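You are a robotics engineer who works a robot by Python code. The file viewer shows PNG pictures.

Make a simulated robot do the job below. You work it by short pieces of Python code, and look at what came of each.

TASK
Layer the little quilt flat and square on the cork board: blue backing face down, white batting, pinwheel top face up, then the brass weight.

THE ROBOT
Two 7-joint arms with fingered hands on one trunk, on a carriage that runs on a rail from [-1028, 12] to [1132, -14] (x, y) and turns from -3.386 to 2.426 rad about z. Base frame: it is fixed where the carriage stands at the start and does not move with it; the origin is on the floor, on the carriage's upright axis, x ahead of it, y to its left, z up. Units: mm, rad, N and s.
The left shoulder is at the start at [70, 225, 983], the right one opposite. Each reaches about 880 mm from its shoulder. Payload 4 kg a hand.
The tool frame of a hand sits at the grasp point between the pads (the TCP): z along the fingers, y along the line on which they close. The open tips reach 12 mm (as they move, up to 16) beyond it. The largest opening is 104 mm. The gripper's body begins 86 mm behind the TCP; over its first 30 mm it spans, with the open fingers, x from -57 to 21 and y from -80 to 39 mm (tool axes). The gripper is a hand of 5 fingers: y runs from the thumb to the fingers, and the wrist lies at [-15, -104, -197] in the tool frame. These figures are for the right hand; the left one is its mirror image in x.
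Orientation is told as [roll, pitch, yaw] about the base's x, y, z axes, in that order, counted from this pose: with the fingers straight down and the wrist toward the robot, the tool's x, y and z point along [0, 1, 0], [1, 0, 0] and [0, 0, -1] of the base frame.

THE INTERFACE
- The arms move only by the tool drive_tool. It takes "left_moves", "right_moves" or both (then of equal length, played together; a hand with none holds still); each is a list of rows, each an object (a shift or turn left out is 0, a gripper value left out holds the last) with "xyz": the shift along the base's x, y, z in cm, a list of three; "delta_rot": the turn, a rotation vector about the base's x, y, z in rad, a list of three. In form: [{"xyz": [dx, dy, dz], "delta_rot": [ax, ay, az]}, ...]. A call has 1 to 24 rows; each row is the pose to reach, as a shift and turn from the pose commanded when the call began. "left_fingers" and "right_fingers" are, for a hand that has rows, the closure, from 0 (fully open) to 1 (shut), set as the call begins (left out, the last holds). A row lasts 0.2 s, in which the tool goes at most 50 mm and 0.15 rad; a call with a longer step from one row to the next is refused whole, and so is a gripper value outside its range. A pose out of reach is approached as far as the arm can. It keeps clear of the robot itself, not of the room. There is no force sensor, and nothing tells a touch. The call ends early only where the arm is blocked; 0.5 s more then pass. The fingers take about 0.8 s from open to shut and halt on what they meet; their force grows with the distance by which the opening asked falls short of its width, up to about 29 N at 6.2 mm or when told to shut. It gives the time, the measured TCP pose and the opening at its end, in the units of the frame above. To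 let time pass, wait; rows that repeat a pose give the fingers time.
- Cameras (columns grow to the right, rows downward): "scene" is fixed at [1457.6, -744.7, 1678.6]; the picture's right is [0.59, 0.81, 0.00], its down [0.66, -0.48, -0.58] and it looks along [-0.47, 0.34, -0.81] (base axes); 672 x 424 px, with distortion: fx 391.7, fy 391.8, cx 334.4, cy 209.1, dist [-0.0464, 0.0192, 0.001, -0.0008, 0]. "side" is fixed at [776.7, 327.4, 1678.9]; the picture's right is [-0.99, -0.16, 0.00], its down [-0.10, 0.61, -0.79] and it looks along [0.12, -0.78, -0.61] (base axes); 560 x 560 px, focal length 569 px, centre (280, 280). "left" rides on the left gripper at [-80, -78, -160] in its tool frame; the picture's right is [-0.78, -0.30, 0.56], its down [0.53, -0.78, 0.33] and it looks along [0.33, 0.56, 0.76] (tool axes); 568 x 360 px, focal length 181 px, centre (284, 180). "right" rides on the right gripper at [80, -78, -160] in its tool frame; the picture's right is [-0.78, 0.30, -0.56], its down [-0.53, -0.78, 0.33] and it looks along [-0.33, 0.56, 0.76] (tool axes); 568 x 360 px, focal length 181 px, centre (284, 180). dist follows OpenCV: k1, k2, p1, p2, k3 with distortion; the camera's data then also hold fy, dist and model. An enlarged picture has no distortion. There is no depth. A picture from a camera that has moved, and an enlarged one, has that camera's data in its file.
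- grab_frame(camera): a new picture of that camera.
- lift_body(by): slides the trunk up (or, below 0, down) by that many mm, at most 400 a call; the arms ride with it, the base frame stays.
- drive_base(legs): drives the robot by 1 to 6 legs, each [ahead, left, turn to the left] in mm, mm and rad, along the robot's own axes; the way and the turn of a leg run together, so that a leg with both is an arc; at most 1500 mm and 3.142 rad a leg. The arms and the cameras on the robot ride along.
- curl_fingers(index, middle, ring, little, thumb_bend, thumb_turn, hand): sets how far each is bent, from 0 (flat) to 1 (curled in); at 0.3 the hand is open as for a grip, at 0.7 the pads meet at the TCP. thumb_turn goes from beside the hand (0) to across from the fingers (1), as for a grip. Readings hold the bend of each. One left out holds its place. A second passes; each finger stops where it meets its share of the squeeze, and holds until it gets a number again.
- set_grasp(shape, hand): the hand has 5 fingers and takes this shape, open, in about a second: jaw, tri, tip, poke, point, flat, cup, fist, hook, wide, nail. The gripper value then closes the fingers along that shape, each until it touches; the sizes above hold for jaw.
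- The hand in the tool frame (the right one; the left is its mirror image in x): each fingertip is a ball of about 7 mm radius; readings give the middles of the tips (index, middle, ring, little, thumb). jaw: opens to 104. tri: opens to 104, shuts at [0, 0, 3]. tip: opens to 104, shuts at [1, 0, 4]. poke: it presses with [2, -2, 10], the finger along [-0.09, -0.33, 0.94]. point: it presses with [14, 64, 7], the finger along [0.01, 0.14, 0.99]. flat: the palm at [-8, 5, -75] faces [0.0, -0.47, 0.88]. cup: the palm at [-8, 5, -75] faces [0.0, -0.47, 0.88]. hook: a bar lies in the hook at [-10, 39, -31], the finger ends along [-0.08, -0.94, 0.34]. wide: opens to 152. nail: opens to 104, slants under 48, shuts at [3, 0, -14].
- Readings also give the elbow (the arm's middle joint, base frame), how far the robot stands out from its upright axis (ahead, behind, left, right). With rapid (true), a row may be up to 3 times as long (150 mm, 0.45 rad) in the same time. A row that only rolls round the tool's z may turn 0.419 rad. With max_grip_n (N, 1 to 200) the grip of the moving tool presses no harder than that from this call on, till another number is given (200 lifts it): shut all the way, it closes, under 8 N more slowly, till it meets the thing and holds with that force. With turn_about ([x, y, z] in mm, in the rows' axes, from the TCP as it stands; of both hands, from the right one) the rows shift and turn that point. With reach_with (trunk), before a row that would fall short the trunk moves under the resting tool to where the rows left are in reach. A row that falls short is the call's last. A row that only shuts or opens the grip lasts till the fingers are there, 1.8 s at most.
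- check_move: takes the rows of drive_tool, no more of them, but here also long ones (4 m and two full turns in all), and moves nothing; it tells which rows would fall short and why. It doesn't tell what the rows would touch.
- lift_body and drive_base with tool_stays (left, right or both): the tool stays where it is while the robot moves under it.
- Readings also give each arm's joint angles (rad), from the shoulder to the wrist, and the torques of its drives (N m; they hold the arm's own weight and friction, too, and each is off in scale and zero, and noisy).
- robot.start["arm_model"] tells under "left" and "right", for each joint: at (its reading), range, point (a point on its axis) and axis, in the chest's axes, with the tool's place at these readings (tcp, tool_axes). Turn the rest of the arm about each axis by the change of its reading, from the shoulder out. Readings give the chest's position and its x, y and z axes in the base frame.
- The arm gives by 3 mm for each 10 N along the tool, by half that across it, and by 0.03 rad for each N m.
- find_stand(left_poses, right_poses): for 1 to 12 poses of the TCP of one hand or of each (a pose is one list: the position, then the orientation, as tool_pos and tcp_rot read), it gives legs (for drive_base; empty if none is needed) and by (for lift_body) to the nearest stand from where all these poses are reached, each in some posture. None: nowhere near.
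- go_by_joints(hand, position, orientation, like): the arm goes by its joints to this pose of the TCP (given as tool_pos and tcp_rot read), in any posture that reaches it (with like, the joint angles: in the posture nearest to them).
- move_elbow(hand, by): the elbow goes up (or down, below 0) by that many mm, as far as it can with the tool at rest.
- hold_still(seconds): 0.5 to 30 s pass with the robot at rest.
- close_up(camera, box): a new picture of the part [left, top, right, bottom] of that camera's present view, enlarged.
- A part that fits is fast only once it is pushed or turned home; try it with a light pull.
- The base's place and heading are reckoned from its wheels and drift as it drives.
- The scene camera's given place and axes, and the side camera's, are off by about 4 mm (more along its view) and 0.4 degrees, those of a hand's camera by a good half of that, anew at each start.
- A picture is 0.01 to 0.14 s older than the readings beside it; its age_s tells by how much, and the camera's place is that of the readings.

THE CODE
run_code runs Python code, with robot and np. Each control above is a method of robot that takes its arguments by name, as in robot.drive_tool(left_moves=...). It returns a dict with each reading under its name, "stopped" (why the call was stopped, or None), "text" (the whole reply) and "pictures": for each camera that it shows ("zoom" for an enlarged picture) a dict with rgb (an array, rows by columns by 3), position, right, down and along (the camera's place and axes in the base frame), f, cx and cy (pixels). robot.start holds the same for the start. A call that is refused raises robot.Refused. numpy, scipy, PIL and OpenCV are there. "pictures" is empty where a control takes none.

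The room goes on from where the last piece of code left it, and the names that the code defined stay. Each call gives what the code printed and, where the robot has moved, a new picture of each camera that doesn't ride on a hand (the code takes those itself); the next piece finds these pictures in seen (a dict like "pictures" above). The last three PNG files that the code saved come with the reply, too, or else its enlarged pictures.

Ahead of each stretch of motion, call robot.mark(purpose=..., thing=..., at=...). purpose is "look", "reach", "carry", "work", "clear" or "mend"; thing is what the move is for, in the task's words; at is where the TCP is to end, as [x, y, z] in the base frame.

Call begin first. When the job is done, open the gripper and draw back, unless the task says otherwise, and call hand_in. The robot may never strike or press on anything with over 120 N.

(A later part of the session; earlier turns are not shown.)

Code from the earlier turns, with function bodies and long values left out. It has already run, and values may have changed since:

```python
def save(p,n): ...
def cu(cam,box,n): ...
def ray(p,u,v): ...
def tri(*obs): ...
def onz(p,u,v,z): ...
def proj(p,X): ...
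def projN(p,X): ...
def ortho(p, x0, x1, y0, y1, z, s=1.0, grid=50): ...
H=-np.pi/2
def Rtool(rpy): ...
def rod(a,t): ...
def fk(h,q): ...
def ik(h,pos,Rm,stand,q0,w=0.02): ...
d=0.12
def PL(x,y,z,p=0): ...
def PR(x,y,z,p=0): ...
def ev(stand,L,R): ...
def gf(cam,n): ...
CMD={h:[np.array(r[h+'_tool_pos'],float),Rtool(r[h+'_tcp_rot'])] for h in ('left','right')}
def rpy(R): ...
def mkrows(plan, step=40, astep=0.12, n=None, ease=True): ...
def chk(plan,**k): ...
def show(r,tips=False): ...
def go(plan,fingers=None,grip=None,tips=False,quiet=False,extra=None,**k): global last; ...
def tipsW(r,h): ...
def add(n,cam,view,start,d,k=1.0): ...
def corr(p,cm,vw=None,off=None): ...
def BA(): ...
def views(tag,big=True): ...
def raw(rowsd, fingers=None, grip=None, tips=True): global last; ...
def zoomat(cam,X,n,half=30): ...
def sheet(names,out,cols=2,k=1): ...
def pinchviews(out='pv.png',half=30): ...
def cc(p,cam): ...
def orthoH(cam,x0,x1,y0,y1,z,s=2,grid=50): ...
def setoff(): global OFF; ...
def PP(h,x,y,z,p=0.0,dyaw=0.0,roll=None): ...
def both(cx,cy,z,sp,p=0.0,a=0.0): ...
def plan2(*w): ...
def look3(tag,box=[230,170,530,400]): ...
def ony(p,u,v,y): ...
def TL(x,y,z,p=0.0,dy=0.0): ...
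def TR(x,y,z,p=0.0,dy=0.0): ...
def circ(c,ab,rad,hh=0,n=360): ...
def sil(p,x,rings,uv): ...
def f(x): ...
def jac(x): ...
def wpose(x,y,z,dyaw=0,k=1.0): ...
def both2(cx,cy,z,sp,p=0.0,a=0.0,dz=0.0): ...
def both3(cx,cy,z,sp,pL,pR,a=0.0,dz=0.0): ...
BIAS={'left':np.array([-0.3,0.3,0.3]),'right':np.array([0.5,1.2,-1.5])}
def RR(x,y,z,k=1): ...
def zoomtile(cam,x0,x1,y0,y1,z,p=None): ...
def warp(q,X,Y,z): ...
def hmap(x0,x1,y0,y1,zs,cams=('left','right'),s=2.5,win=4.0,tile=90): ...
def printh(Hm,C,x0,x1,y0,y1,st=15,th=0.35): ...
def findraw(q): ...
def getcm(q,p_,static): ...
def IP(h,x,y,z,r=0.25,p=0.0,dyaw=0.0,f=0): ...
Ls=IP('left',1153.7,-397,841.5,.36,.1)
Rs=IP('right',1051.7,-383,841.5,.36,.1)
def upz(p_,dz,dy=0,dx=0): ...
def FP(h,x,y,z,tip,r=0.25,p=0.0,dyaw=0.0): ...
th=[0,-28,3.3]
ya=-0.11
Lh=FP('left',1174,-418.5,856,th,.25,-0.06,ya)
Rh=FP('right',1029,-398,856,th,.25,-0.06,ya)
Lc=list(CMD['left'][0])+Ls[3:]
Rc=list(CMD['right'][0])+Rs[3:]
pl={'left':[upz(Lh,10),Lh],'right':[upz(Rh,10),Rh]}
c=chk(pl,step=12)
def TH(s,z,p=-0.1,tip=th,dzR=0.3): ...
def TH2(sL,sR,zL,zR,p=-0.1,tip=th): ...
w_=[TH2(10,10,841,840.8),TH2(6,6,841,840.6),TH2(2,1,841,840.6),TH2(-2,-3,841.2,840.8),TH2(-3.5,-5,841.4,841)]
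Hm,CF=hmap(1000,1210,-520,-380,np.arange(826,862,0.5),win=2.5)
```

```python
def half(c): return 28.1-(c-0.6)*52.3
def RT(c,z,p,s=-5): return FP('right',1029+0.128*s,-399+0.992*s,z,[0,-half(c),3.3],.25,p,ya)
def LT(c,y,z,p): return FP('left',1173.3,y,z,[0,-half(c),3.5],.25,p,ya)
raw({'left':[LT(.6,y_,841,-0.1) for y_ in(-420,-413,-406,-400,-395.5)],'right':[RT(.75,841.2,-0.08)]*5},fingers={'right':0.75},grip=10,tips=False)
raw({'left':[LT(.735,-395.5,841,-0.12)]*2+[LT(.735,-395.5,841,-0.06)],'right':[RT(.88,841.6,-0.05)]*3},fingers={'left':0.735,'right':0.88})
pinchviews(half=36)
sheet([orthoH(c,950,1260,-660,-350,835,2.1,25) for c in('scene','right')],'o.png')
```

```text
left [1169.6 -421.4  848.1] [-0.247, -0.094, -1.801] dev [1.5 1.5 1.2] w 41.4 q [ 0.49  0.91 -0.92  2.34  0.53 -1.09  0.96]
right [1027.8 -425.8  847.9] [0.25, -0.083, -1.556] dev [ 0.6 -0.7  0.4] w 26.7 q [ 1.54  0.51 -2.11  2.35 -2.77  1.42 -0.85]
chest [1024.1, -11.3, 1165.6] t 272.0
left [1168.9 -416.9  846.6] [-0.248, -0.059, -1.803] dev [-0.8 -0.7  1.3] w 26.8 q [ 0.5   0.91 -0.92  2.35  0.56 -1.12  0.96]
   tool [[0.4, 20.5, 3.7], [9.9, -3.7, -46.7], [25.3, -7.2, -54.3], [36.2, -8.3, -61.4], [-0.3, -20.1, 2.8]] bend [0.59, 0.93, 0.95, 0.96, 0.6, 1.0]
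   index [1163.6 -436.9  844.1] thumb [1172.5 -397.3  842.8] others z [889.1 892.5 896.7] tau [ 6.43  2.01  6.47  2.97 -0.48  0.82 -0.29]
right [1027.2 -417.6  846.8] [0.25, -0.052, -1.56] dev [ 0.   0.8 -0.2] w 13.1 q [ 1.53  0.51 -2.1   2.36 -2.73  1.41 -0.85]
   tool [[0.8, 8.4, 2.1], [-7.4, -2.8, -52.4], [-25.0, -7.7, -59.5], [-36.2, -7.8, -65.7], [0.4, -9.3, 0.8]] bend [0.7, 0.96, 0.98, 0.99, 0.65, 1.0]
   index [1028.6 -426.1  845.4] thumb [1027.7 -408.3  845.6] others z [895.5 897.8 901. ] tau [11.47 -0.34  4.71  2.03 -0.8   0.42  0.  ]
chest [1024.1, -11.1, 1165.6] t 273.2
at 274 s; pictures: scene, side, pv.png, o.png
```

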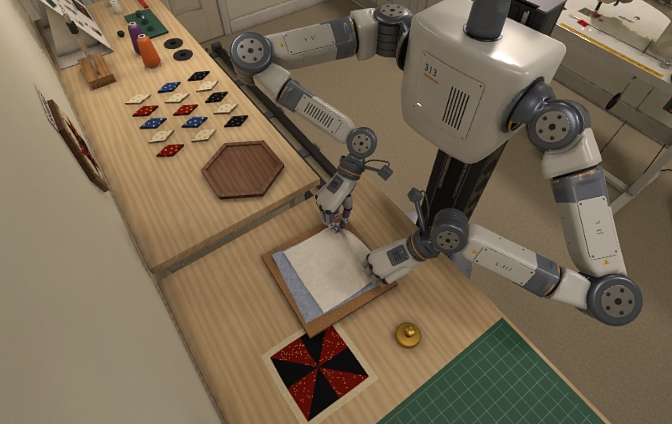

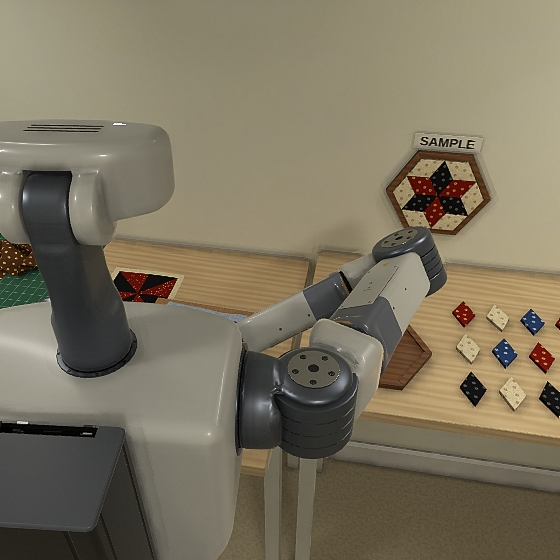

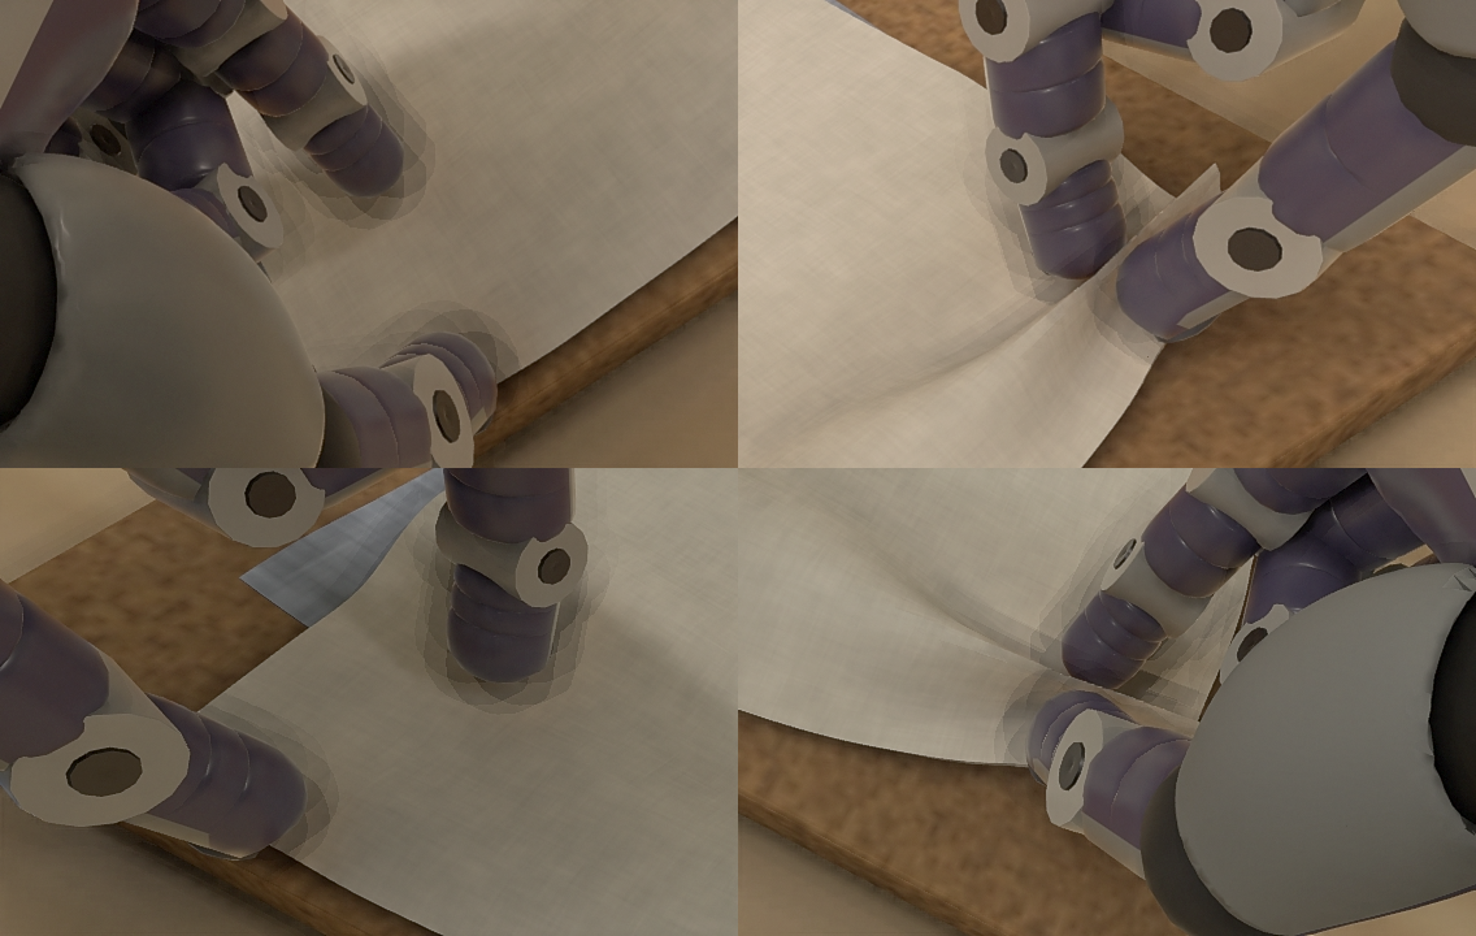

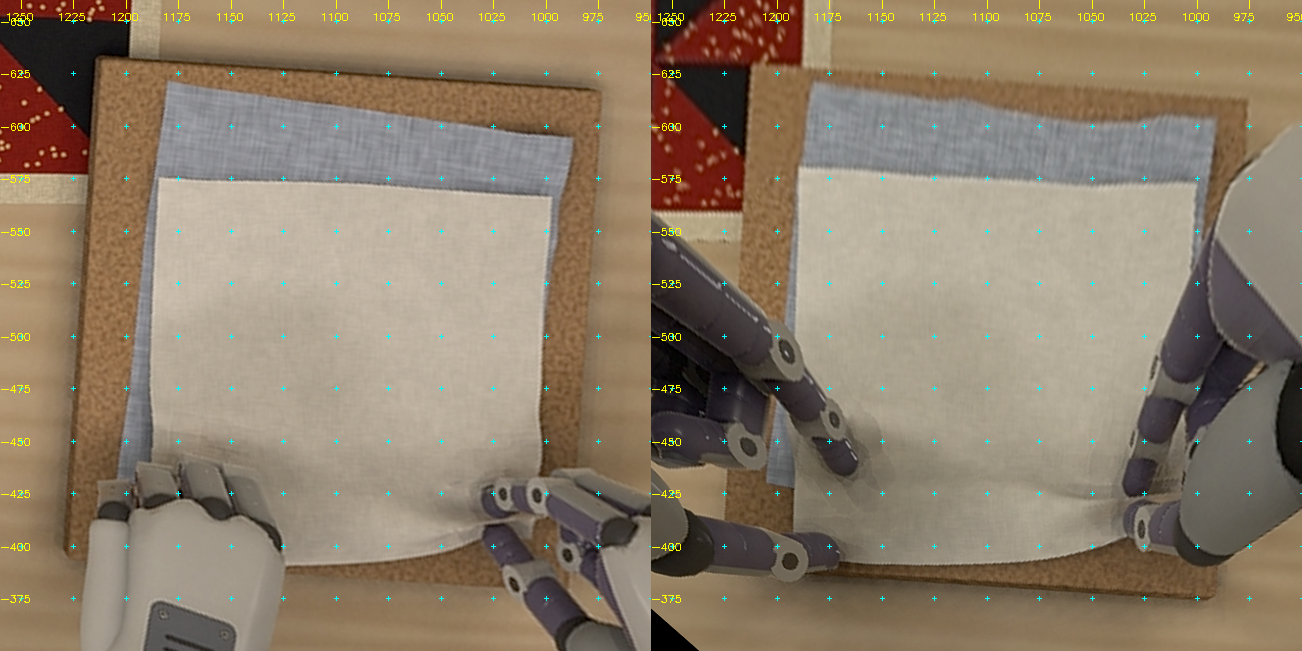

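```python
def LI(c,z,p,y=-436.5): return FP('left',1164.2,y,z,[0.4,half(c)-0.4,3.7],.25,p,ya)
Rk=RT(.88,841.6,-0.05)
raw({'left':[LI(.735,841.9,-0.04)]*2},tips=False)
raw({'left':[LI(.83,841.8,-0.045)]*2},fingers={'left':0.83})
raw({'left':[LI(.91,841.6,-0.05)]*3},fingers={'left':0.91})
pinchviews(half=36)
sheet([orthoH(c,950,1260,-660,-350,835,2.1,25) for c in('scene','right')],'o.png')
```

```text
left [1169.  -416.4  846.5] [-0.249, -0.039, -1.802] dev [-0.7  0.3  2. ] w 25.2 q [ 0.53  0.92 -0.94  2.33  0.59 -1.13  0.96]
right [1027.2 -417.7  846.7] [0.25, -0.052, -1.56] dev [ 0.   0.7 -0.3] w 8.6 q [ 1.53  0.51 -2.1   2.36 -2.74  1.41 -0.85]
chest [1024.3, -11.8, 1166.6] t 274.4
left [1167.4 -421.   846.3] [-0.253, -0.043, -1.8] dev [-1.2  0.5  1.8] w 18.3 q [ 0.53  0.9  -0.94  2.32  0.59 -1.13  0.96]
   tool [[-1.2, 15.4, 4.2], [9.9, -3.7, -46.7], [24.9, -6.5, -56.3], [36.6, -8.0, -61.4], [-0.5, -17.3, 2.9]] bend [0.63, 0.93, 0.95, 0.96, 0.63, 1.0]
   index [1161.7 -435.6  843.2] thumb [1170.1 -404.   842.9] others z [888.8 894.3 896.2] tau [ 5.71  2.07  6.54  3.15 -0.57  0.77 -0.24]
right [1027.2 -417.6  846.9] [0.25, -0.052, -1.56] dev [ 0.   0.8 -0.1] w 13.6 q [ 1.53  0.51 -2.1   2.36 -2.74  1.41 -0.85]
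   tool [[1.0, 13.3, 3.9], [-9.0, -2.3, -47.1], [-25.1, -6.8, -55.5], [-36.5, -8.7, -62.6], [-0.7, -13.7, 3.1]] bend [0.65, 0.93, 0.95, 0.96, 0.65, 1.0]
   index [1029.3 -431.   844.1] thumb [1027.1 -404.1  843. ] others z [890.1 894.  898. ] tau [11.22 -0.1   4.64  1.98 -0.81  0.42  0.01]
chest [1024.4, -11.7, 1166.5] t 275.6
left [1168.2 -426.7  844.8] [-0.251, -0.046, -1.802] dev [ 0.5 -1.1  0.4] w 13.0 q [ 0.54  0.89 -0.94  2.31  0.59 -1.12  0.95]
   tool [[-2.3, 3.7, 0.6], [8.3, -3.5, -52.7], [24.8, -7.4, -61.1], [35.8, -7.8, -67.0], [-0.2, -4.9, 0.8]] bend [0.72, 0.97, 0.99, 1.0, 0.66, 1.0]
   index [1165.  -429.8  845. ] thumb [1168.9 -421.9  843.9] others z [893.6 897.4 900.4] tau [ 6.41  1.65  7.2   3.72 -0.52  1.11 -0.21]
right [1027.2 -417.8  846.9] [0.25, -0.052, -1.558] dev [ 0.   0.6 -0.1] w 13.6 q [ 1.53  0.51 -2.1   2.36 -2.74  1.41 -0.85]
   tool [[1.0, 13.3, 3.9], [-9.0, -2.3, -47.1], [-25.1, -6.8, -55.5], [-36.5, -8.7, -62.6], [-0.7, -13.7, 3.1]] bend [0.65, 0.93, 0.95, 0.96, 0.65, 1.0]
   index [1029.3 -431.2  844.1] thumb [1027.1 -404.3  843. ] others z [890.1 894.  898. ] tau [11.42  0.11  4.73  1.74 -0.79  0.44  0.  ]
chest [1024.5, -12.0, 1166.5] t 276.7
at 277 s; pictures: scene, side, pv.png, o.png
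```

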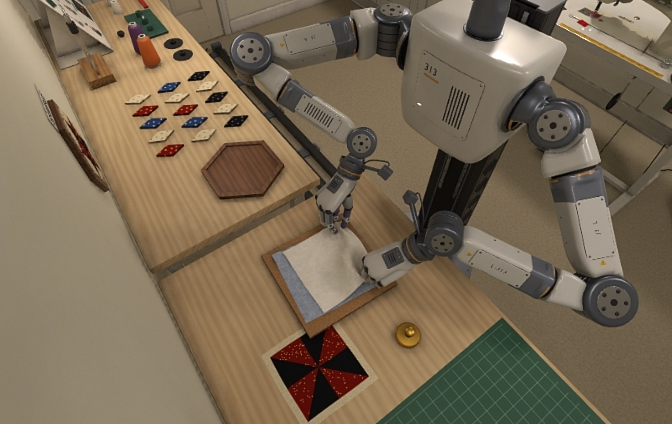

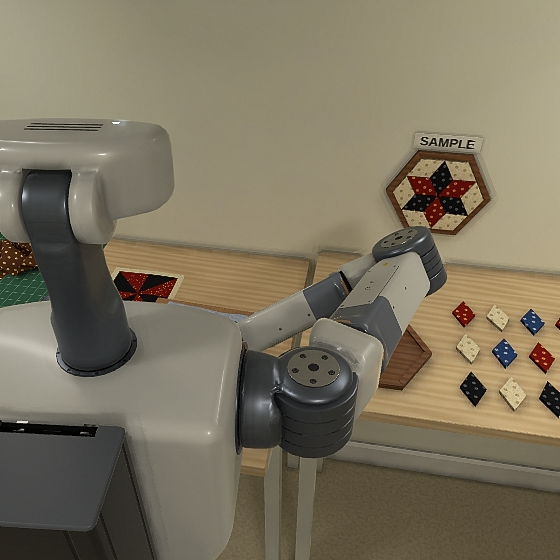

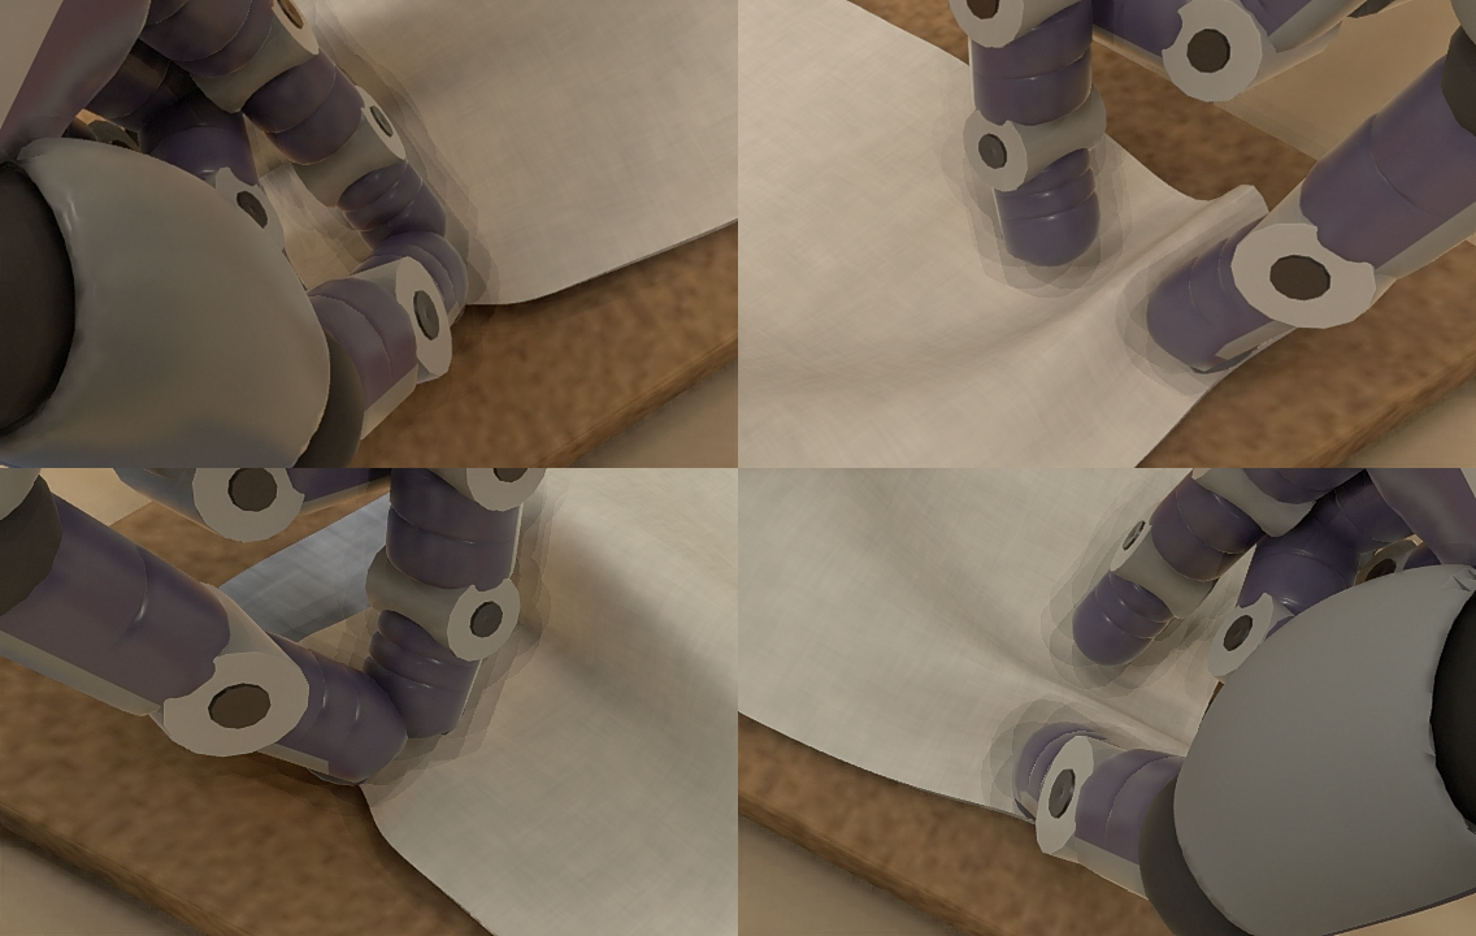

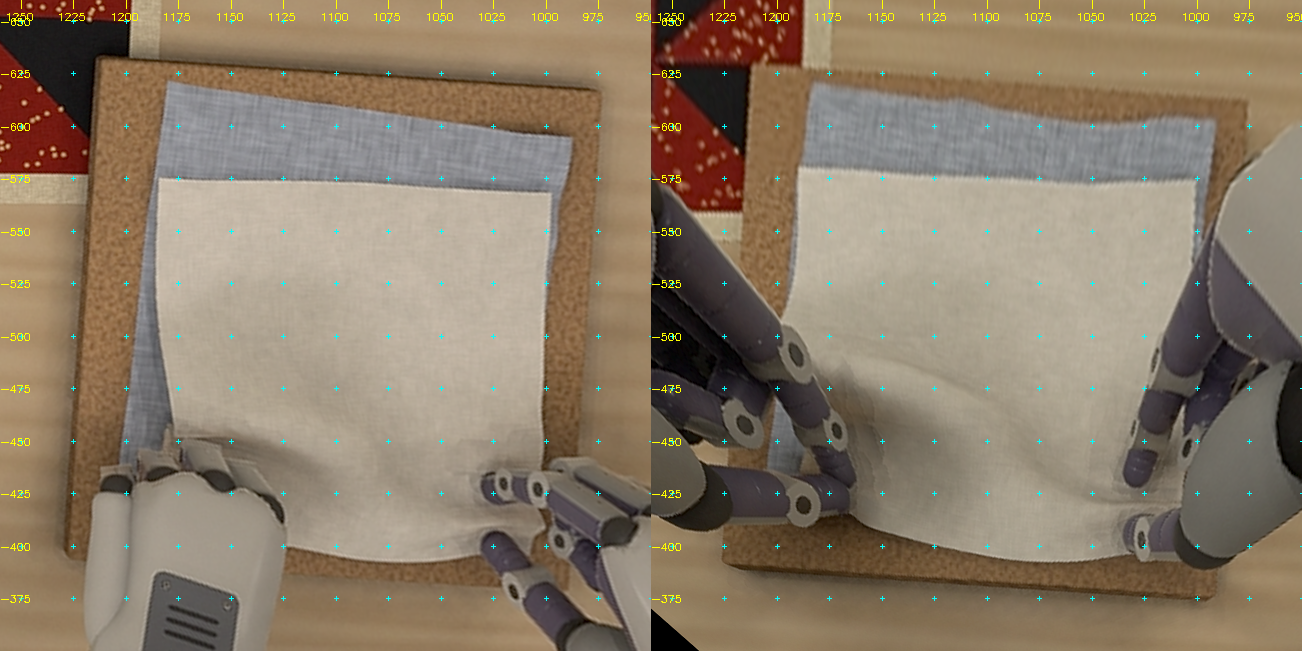

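```python
raw({'left':[LT(.45,-412,841.3,-0.1),LT(.45,-404,841.2,-0.12),LT(.45,-397,841.2,-0.12),LT(.45,-396,841.2,-0.12),LT(.45,-403,841,-0.12),LT(.45,-412,841,-0.11),LT(.45,-421,841,-0.09)],
     'right':[RT(.97,841.5,-0.03,-4)]*7},fingers={'left':0.45,'right':1.0},grip=10)
pinchviews(half=40)
sheet([orthoH(c,950,1260,-660,-350,835,2.1,25) for c in('scene','right')],'o.png')
```

```text
left [1165.4 -455.   849.7] [-0.25, -0.089, -1.801] dev [-1.   1.1  2.4] w 45.5 q [ 0.57  0.85 -0.93  2.24  0.59 -1.09  0.92]
   tool [[-2.1, 26.4, 3.1], [8.5, -2.5, -48.9], [25.1, -7.5, -57.2], [35.8, -8.3, -63.8], [0.0, -28.4, 2.9]] bend [0.55, 0.94, 0.97, 0.98, 0.52, 1.0]
   index [1156.6 -480.2  849.6] thumb [1171.1 -427.5  844.4] others z [894.6 898.1 901.7] tau [ 8.12  1.3   7.41  3.37 -0.55  1.13 -0.24]
right [1027.3 -412.   847.3] [0.255, -0.035, -1.557] dev [0.  0.8 0.8] w 0.0 q [ 1.53  0.51 -2.09  2.37 -2.72  1.41 -0.84]
   tool [[4.2, 5.9, 5.6], [-8.8, -2.7, -54.7], [-25.4, -7.4, -62.5], [-36.2, -6.6, -68.3], [0.4, -9.4, 3.9]] bend [0.66, 0.99, 1.0, 1.0, 0.7, 1.0]
   index [1032.9 -418.   843.1] thumb [1028.5 -402.7  843.3] others z [897.9 901.1 904. ] tau [10.45  0.15  3.66  1.95 -0.33  0.22 -0.11]
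chest [1024.5, -11.6, 1166.5] t 278.7
at 280 s; pictures: scene, side, pv.png, o.png
```

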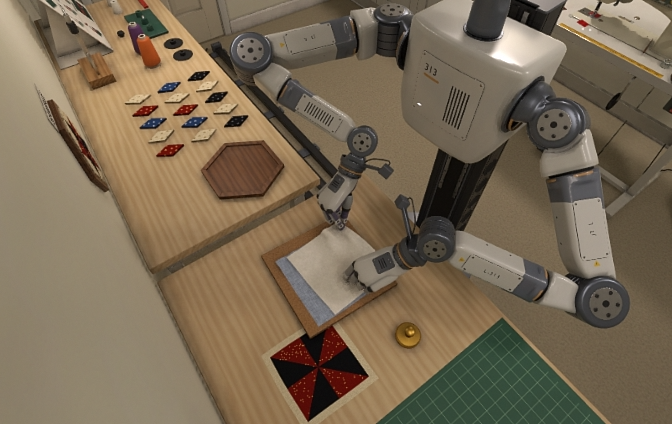

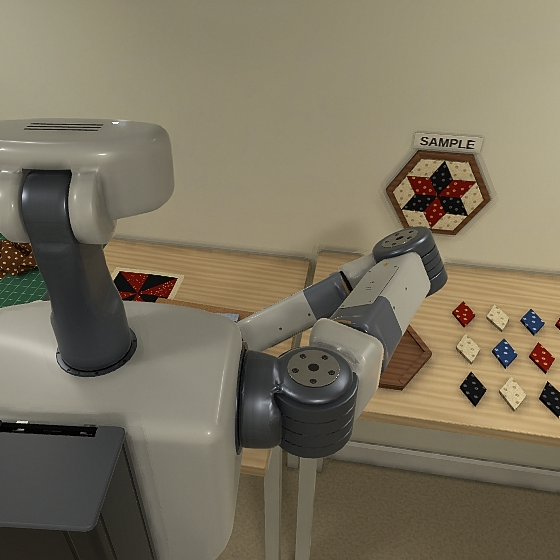

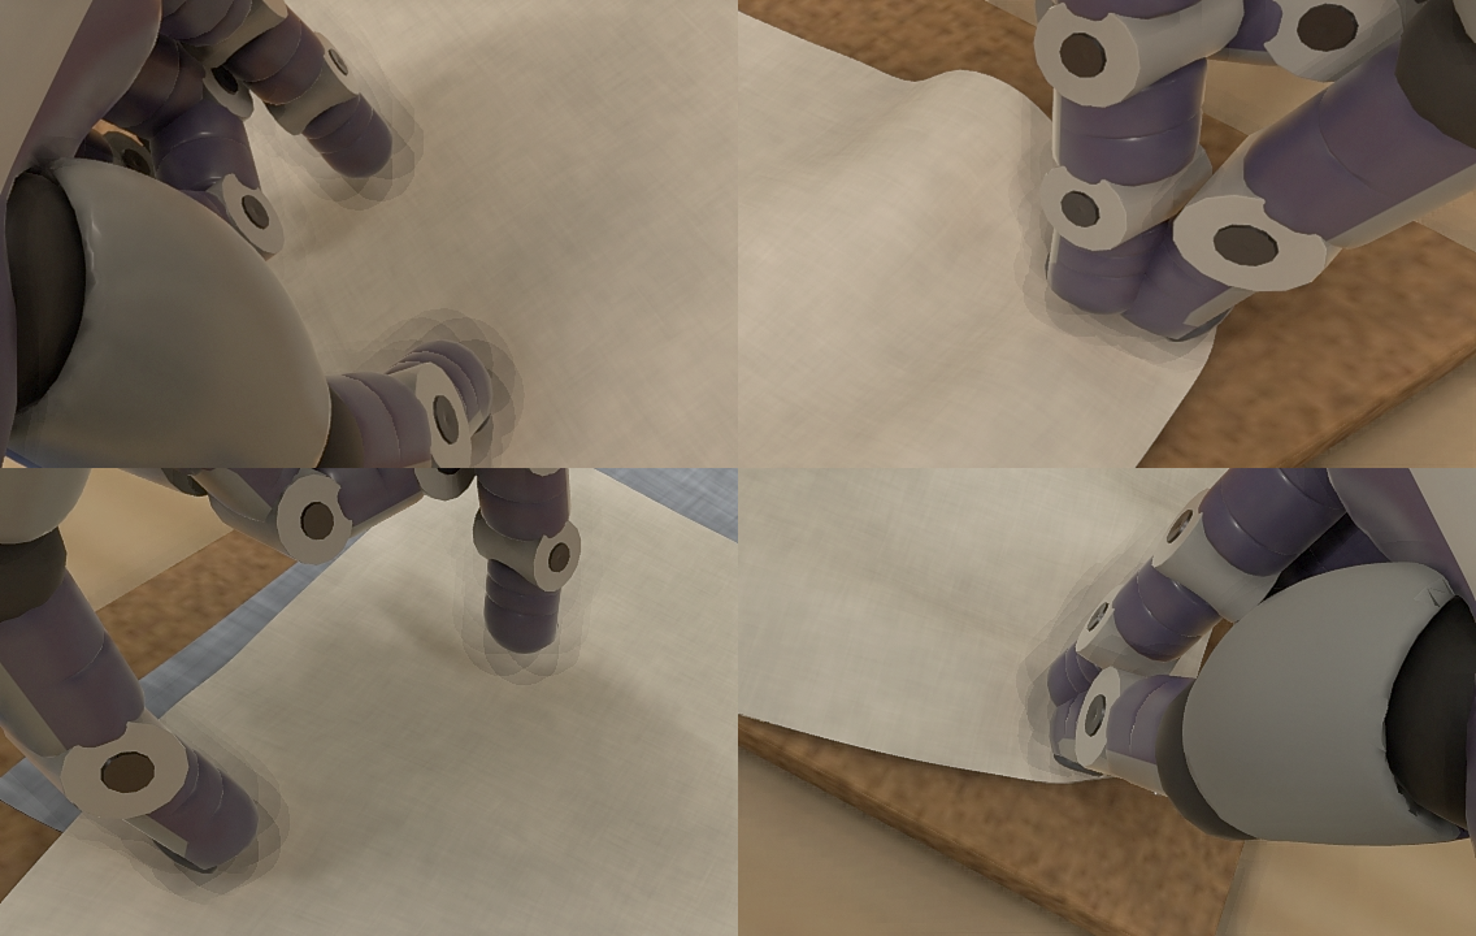

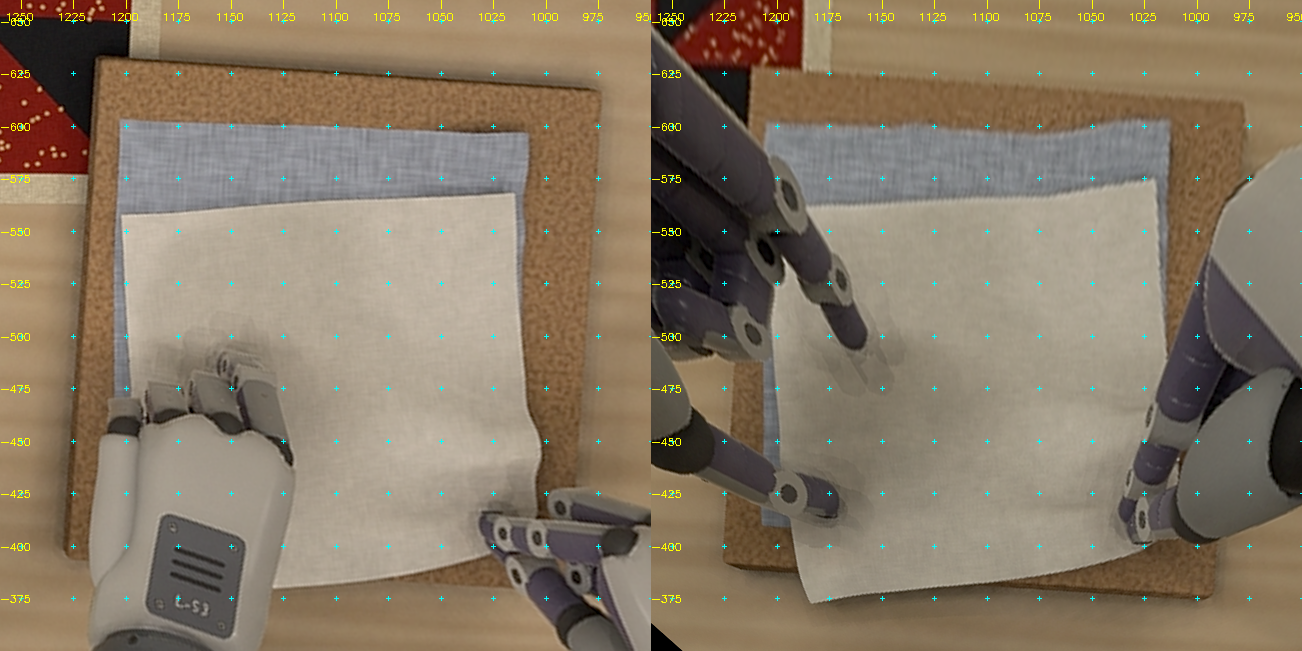

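```python
robot.mark(purpose='mend',thing='white batting',at=[1028,-412,847])
def TF(h,x,y,z,c,p,yw=0.0,r=0.25): return FP(h,x,y,z,[0,-half(c),3.3],r,p,yw)
r0=TF('right',1028.5,-384.5,840.8,.6,-0.1,ya)
l0=[TF('left',1171,-421,849,.45,-0.09,ya),TF('left',1170,-410,853,.45,-0.09,-0.05),TF('left',1168,-399,852,.45,-0.1,0)]
raw({'left':l0+[l0[-1]]*4,'right':[r0]*7},fingers={'right':0.6})
pinchviews(half=40)
sheet([orthoH(c,950,1260,-660,-350,835,2.1,25) for c in('scene','right')],'o.png')
```

```text
left [1164.1 -434.7  861. ] [-0.254, -0.1, -1.689] dev [-0.8 -0.1  2.5] w 56.3 q [ 0.51  0.85 -0.91  2.35  0.46 -1.21  1.07]
   tool [[0.2, 35.6, 4.8], [8.7, -3.6, -46.0], [23.9, -6.7, -55.2], [35.6, -8.1, -62.4], [0.7, -36.2, 3.1]] bend [0.48, 0.93, 0.95, 0.96, 0.48, 1.0]
   index [1158.9 -470.2  859.9] thumb [1168.2 -399.2  854.2] others z [902.8 907.5 911.4] tau [ 7.29  1.74  7.09  3.7  -0.59  1.07 -0.22]
right [1027.8 -414.8  848. ] [0.253, -0.097, -1.559] dev [ 0.3 -1.5 -0.3] w 40.7 q [ 1.51  0.49 -2.12  2.38 -2.8   1.47 -0.82]
   tool [[-0.6, 28.0, 4.1], [-9.2, -3.4, -47.2], [-25.0, -6.5, -56.1], [-36.2, -7.6, -61.4], [0.6, -27.5, 2.4]] bend [0.53, 0.93, 0.95, 0.96, 0.54, 1.0]
   index [1028.6 -443.1  846.6] thumb [1028.7 -387.6  843.2] others z [890.9 895.2 897.4] tau [10.42 -0.57  4.25  1.84 -0.86  0.6   0.  ]
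chest [1024.5, -12.1, 1166.5] t 281.9
at 282 s; pictures: scene, side, pv.png, o.png
```

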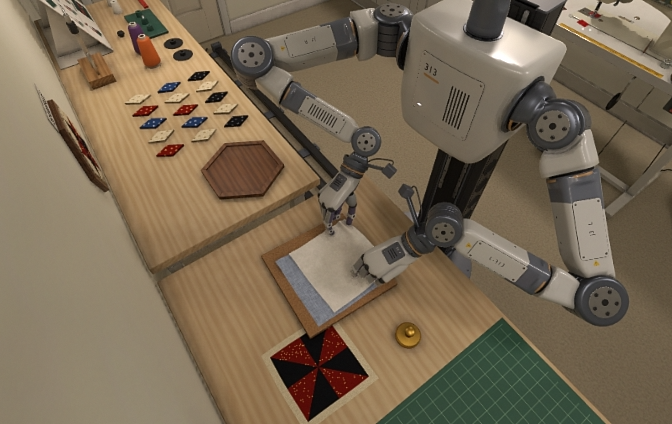

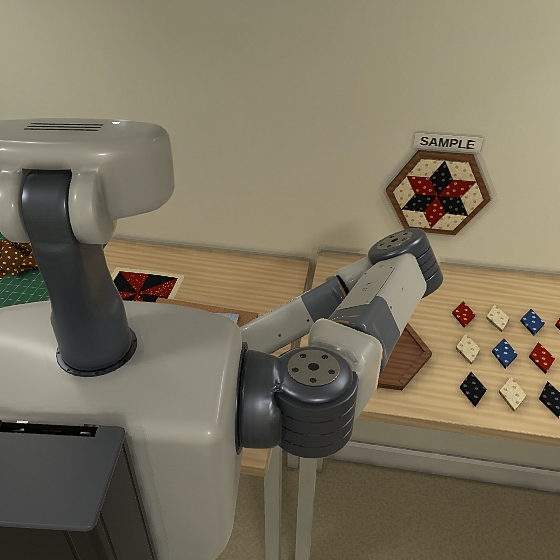

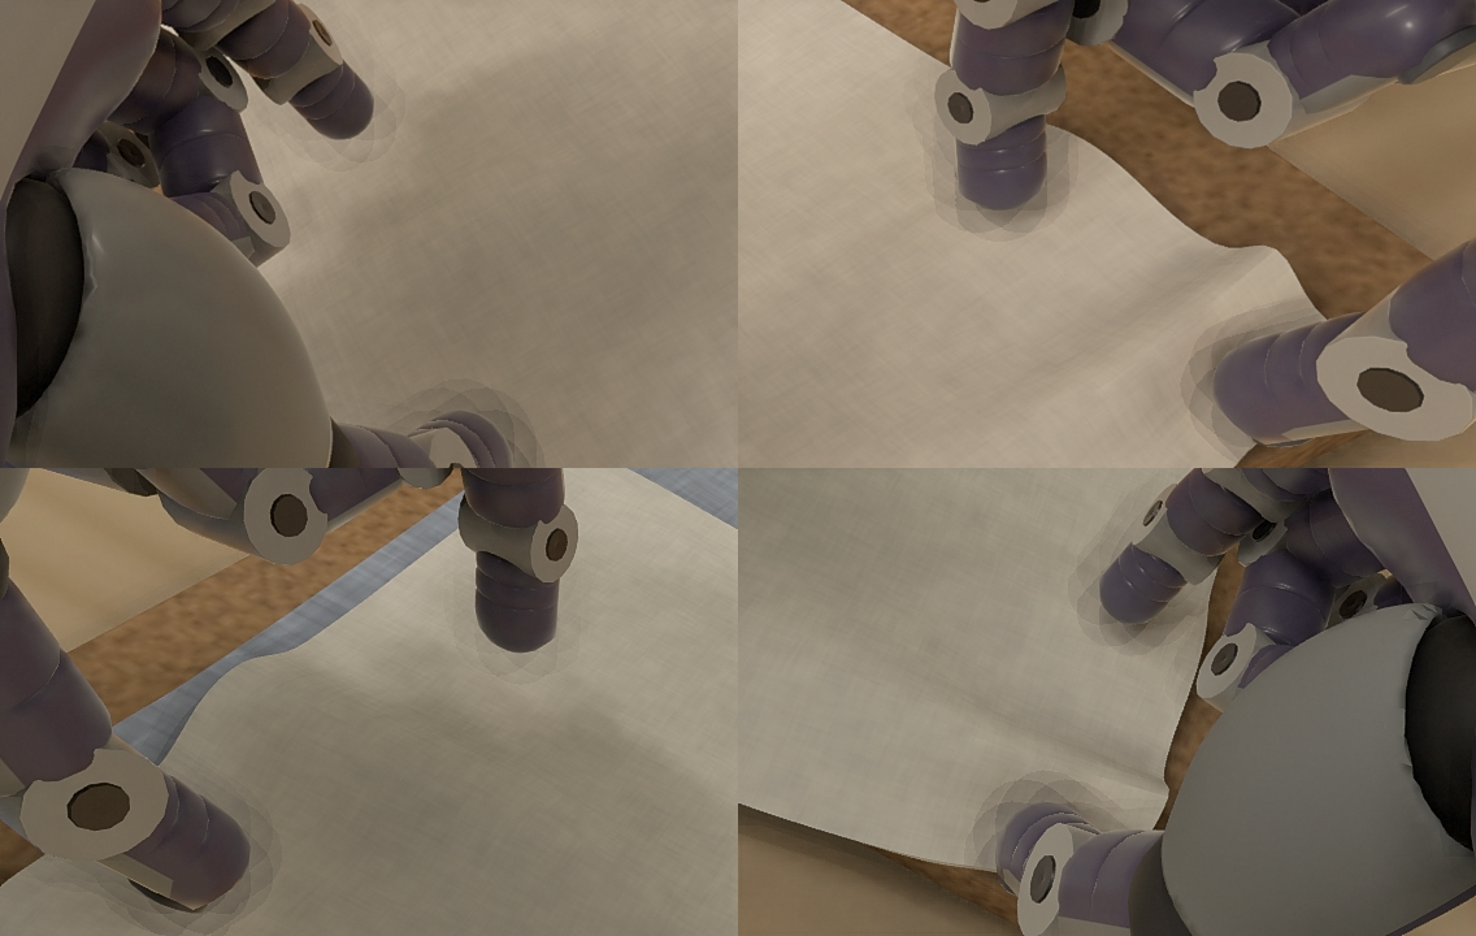

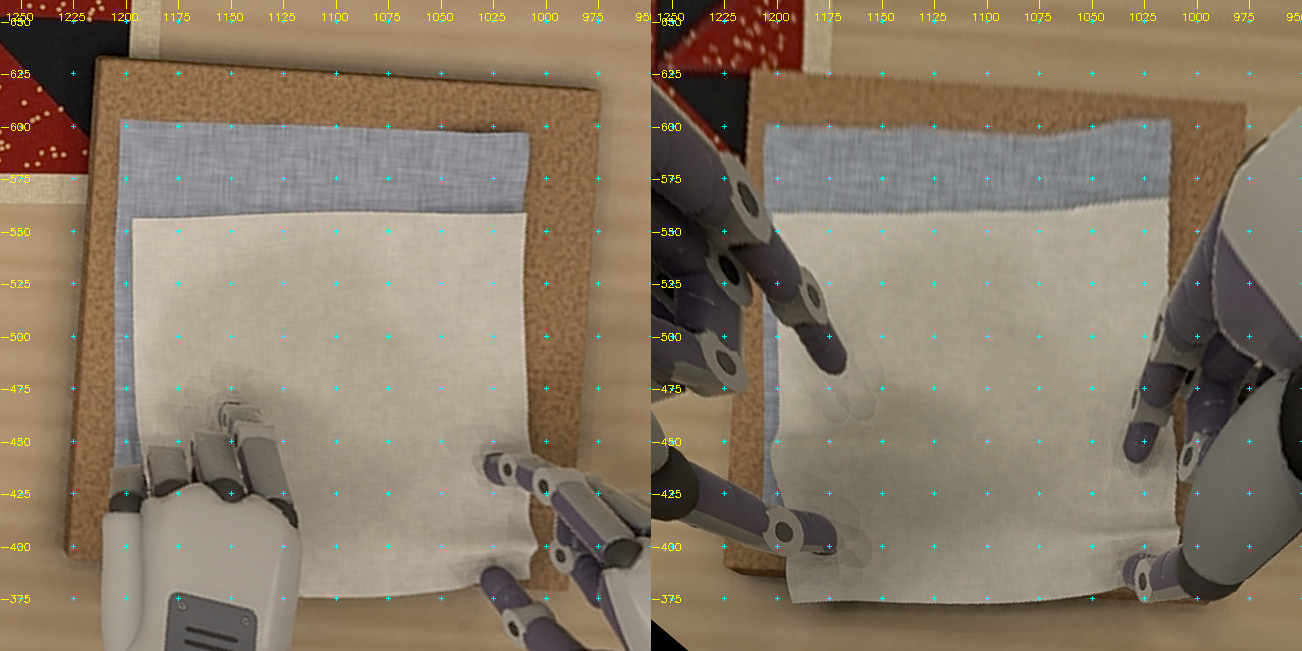

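```python
def LR(yL,zL,yR,zR,c=.45,pL=-0.1,pR=-0.1,ywR=-0.05,xL=1168,xR=1029): return TF('left',xL,yL,zL,c,pL,0),TF('right',xR,yR,zR,c,pR,ywR)
w_=[(TF('left',1168,-399,851,.45,-0.1,0),TF('right',1028.5,-385,849,.6,-0.1,ya)),(TF('left',1168,-399,850,.45,-0.1,0),TF('right',1029,-393,856,.6,-0.1,ya))]
raw(plan2(*w_),tips=False)
w_=[LR(-399,848,-398,854),LR(-399,844,-398,847),LR(-399,841,-398,841),LR(-399,840.5,-398,839.8),LR(-398,840.5,-394,839.8),LR(-396,840.5,-389,839.8),LR(-393.5,840.5,-384,839.8),LR(-393.5,840.5,-383.5,839.8),LR(-392,847,-382,847),LR(-380,856,-372,856,pL=-0.12)]
raw(plan2(*w_),fingers={'right':0.45})
sheet([orthoH(c,950,1260,-660,-350,835,2.1,25) for c in('scene','right')],'o.png')
Hm,CF=hmap(1000,1210,-440,-350,np.arange(816,856,0.5),win=2.5)
printh(Hm,CF,1000,1210,-440,-350,7)
sheet([orthoH(c,980,1230,-450,-330,835,5,10) for c in('left','right')],'o2.png',cols=1)
```

```text
left [1164.2 -434.5  859. ] [-0.254, -0.1, -1.689] dev [-0.7  0.1  2.5] w 56.3 q [ 0.51  0.85 -0.91  2.34  0.45 -1.21  1.07]
right [1028.2 -421.   863.1] [0.253, -0.098, -1.559] dev [ 0.2  0.8 -0.4] w 39.5 q [ 1.55  0.51 -2.09  2.39 -2.75  1.46 -0.84]
chest [1024.4, -12.1, 1166.5] t 282.8
left [1166.6 -414.1  863.7] [-0.247, -0.119, -1.687] dev [1.7 1.3 0.5] w 57.1 q [ 0.46  0.88 -0.91  2.42  0.4  -1.23  1.1 ]
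   tool [[0.2, 35.6, 4.8], [8.7, -3.6, -46.0], [23.9, -6.7, -55.2], [35.6, -8.1, -62.4], [0.8, -36.7, 2.6]] bend [0.48, 0.93, 0.95, 0.96, 0.48, 1.0]
   index [1161.5 -449.7  863.3] thumb [1170.9 -378.2  856.6] others z [905.4 910.2 914.2] tau [ 6.72  1.61  6.74  3.63 -0.58  1.12 -0.26]
right [1031.1 -407.6  863.4] [0.246, -0.103, -1.501] dev [ 0.9  1.  -0.9] w 59.3 q [ 1.54  0.5  -2.09  2.42 -2.78  1.46 -0.87]
   tool [[-0.2, 35.9, 4.2], [-9.2, -3.4, -47.2], [-25.0, -6.5, -56.1], [-36.2, -7.6, -61.4], [-0.5, -37.2, 1.9]] bend [0.48, 0.93, 0.95, 0.96, 0.46, 1.0]
   index [1034.4 -443.6  863. ] thumb [1028.5 -370.9  857.6] others z [906.4 910.8 913.1] tau [10.69 -0.54  4.7   1.72 -0.85  0.41 -0.01]
chest [1024.6, -12.1, 1166.5] t 285.2
     1205 1198 1191 1184 1177 1170 1163 1156 1149 1142 1135 1128 1121 1114 1107 1100 1093 1086 1079 1072 1065 1058 1051 1044 1037 1030 1023 1016 1009 1002
-435  1.0  5.5  6.0  6.0  5.5  6.5  5.5 -10.5  5.5  5.5 24.0    .  2.0 -0.5    .    . 25.5  1.5 17.0 24.0  1.5  1.0  2.0 17.0 -6.5 25.5  2.5  4.5  4.0  2.5
-428    .  5.5  6.0 -2.0  7.5  3.5  3.5  5.0  5.0  3.5  3.0  4.0  2.0  1.0    .    .  0.5    .    .  1.0  2.5  1.5  2.0  2.5  3.0  3.5  4.5  6.0  5.5  4.0
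-421    .  2.5  3.0  1.0  1.5  2.5  2.0 20.0    . 18.0    . 22.0    .  2.5 21.0  1.0    . 19.0    .  0.5  8.5    .  1.0  2.0  2.5  5.0  3.5  6.0  5.5  5.0
-414    . -0.5  0.5  0.5  1.5  1.0    .  2.0    . 19.5    .  0.0  0.5 11.5    .  1.0  1.0    .  1.5    .    .  0.5  3.0  2.0 25.5  3.5    .  6.0  4.5  4.5
-407    .  1.0  2.5 -13.0    .    .    . 20.0 21.0    .  1.0  1.5 20.0 22.5  5.0 23.0    . 16.5  1.5  1.5  2.0  1.0    .  1.5 22.0  2.5  1.5  3.5  2.5  2.5
-400    .  6.5 -14.0 -10.0    .    . 25.5    . -0.5 -0.5  0.0  0.5 -12.5 25.0    .    .  1.5  1.5  2.0  2.5    .    .  2.0  2.0  1.5 22.0 18.0  3.0  2.0 25.5
-393    .    . -14.0 -14.0 -6.5 14.5 -1.0 13.0 -0.5 -0.5 18.0    .  0.5  0.0  1.0 -9.5  2.0    .  2.0    .    . 15.5    .  2.5    .    .  3.5    .    . -1.0
-386 -12.0 -8.5 -5.5 12.5 -2.5 18.0 19.0    .  0.5  0.0  0.5  0.5  1.0  1.0 -0.5 -0.5 -14.0    .  2.0  1.5  2.0  4.5  4.5  4.5  9.0 19.5  0.5    .    . 25.5
-379 -6.5 19.0 21.0  7.5 -1.0 17.5 19.5 -14.0 -14.0 -14.0 -14.0 20.5    .    .    . -2.0 -1.5 19.5    .    .    .    .    .    . 23.5    .  0.5  7.0  2.0 -2.5
-372 25.5 -1.0    . -13.5  5.5  5.5 11.5  7.5  9.5  8.5  6.0  1.5 -3.5 -2.5 -4.5 -3.0 -4.5 -5.0 -4.5 -6.0 -6.0 -4.5 -5.5 24.0 21.0 -7.5    . 11.0    .    .
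-365 25.5  1.0    . -10.5 -1.0  7.5 25.5 -5.0 -3.5 -6.5 25.5 25.5 21.5 19.5 19.5 18.0 15.5 14.5 22.5 12.5 18.0 10.0 20.5 12.5  9.5 10.0 -1.0    . -4.5  9.5
-358 25.0  4.5 -13.0 12.5  4.5 -2.0 25.5  1.0 -9.5 -14.0 -14.0 -14.0 -14.0 -14.0 -14.0 -14.0 24.5 25.5 25.5 25.5 25.0 25.5 24.0 21.5 19.5 10.0 -2.5 -9.0 -6.0 25.5
-351 -14.0 -1.0  4.5 25.5 25.5 23.5 -3.5 24.5 20.0  5.5 19.0  9.0 12.5  6.5  4.5  3.5  4.5  1.5  4.0  6.0 -5.0 25.5 25.5 24.5 25.5 16.5 15.5 -3.5 -14.0 15.0
at 285 s; pictures: scene, side, o.png, o2.png
```

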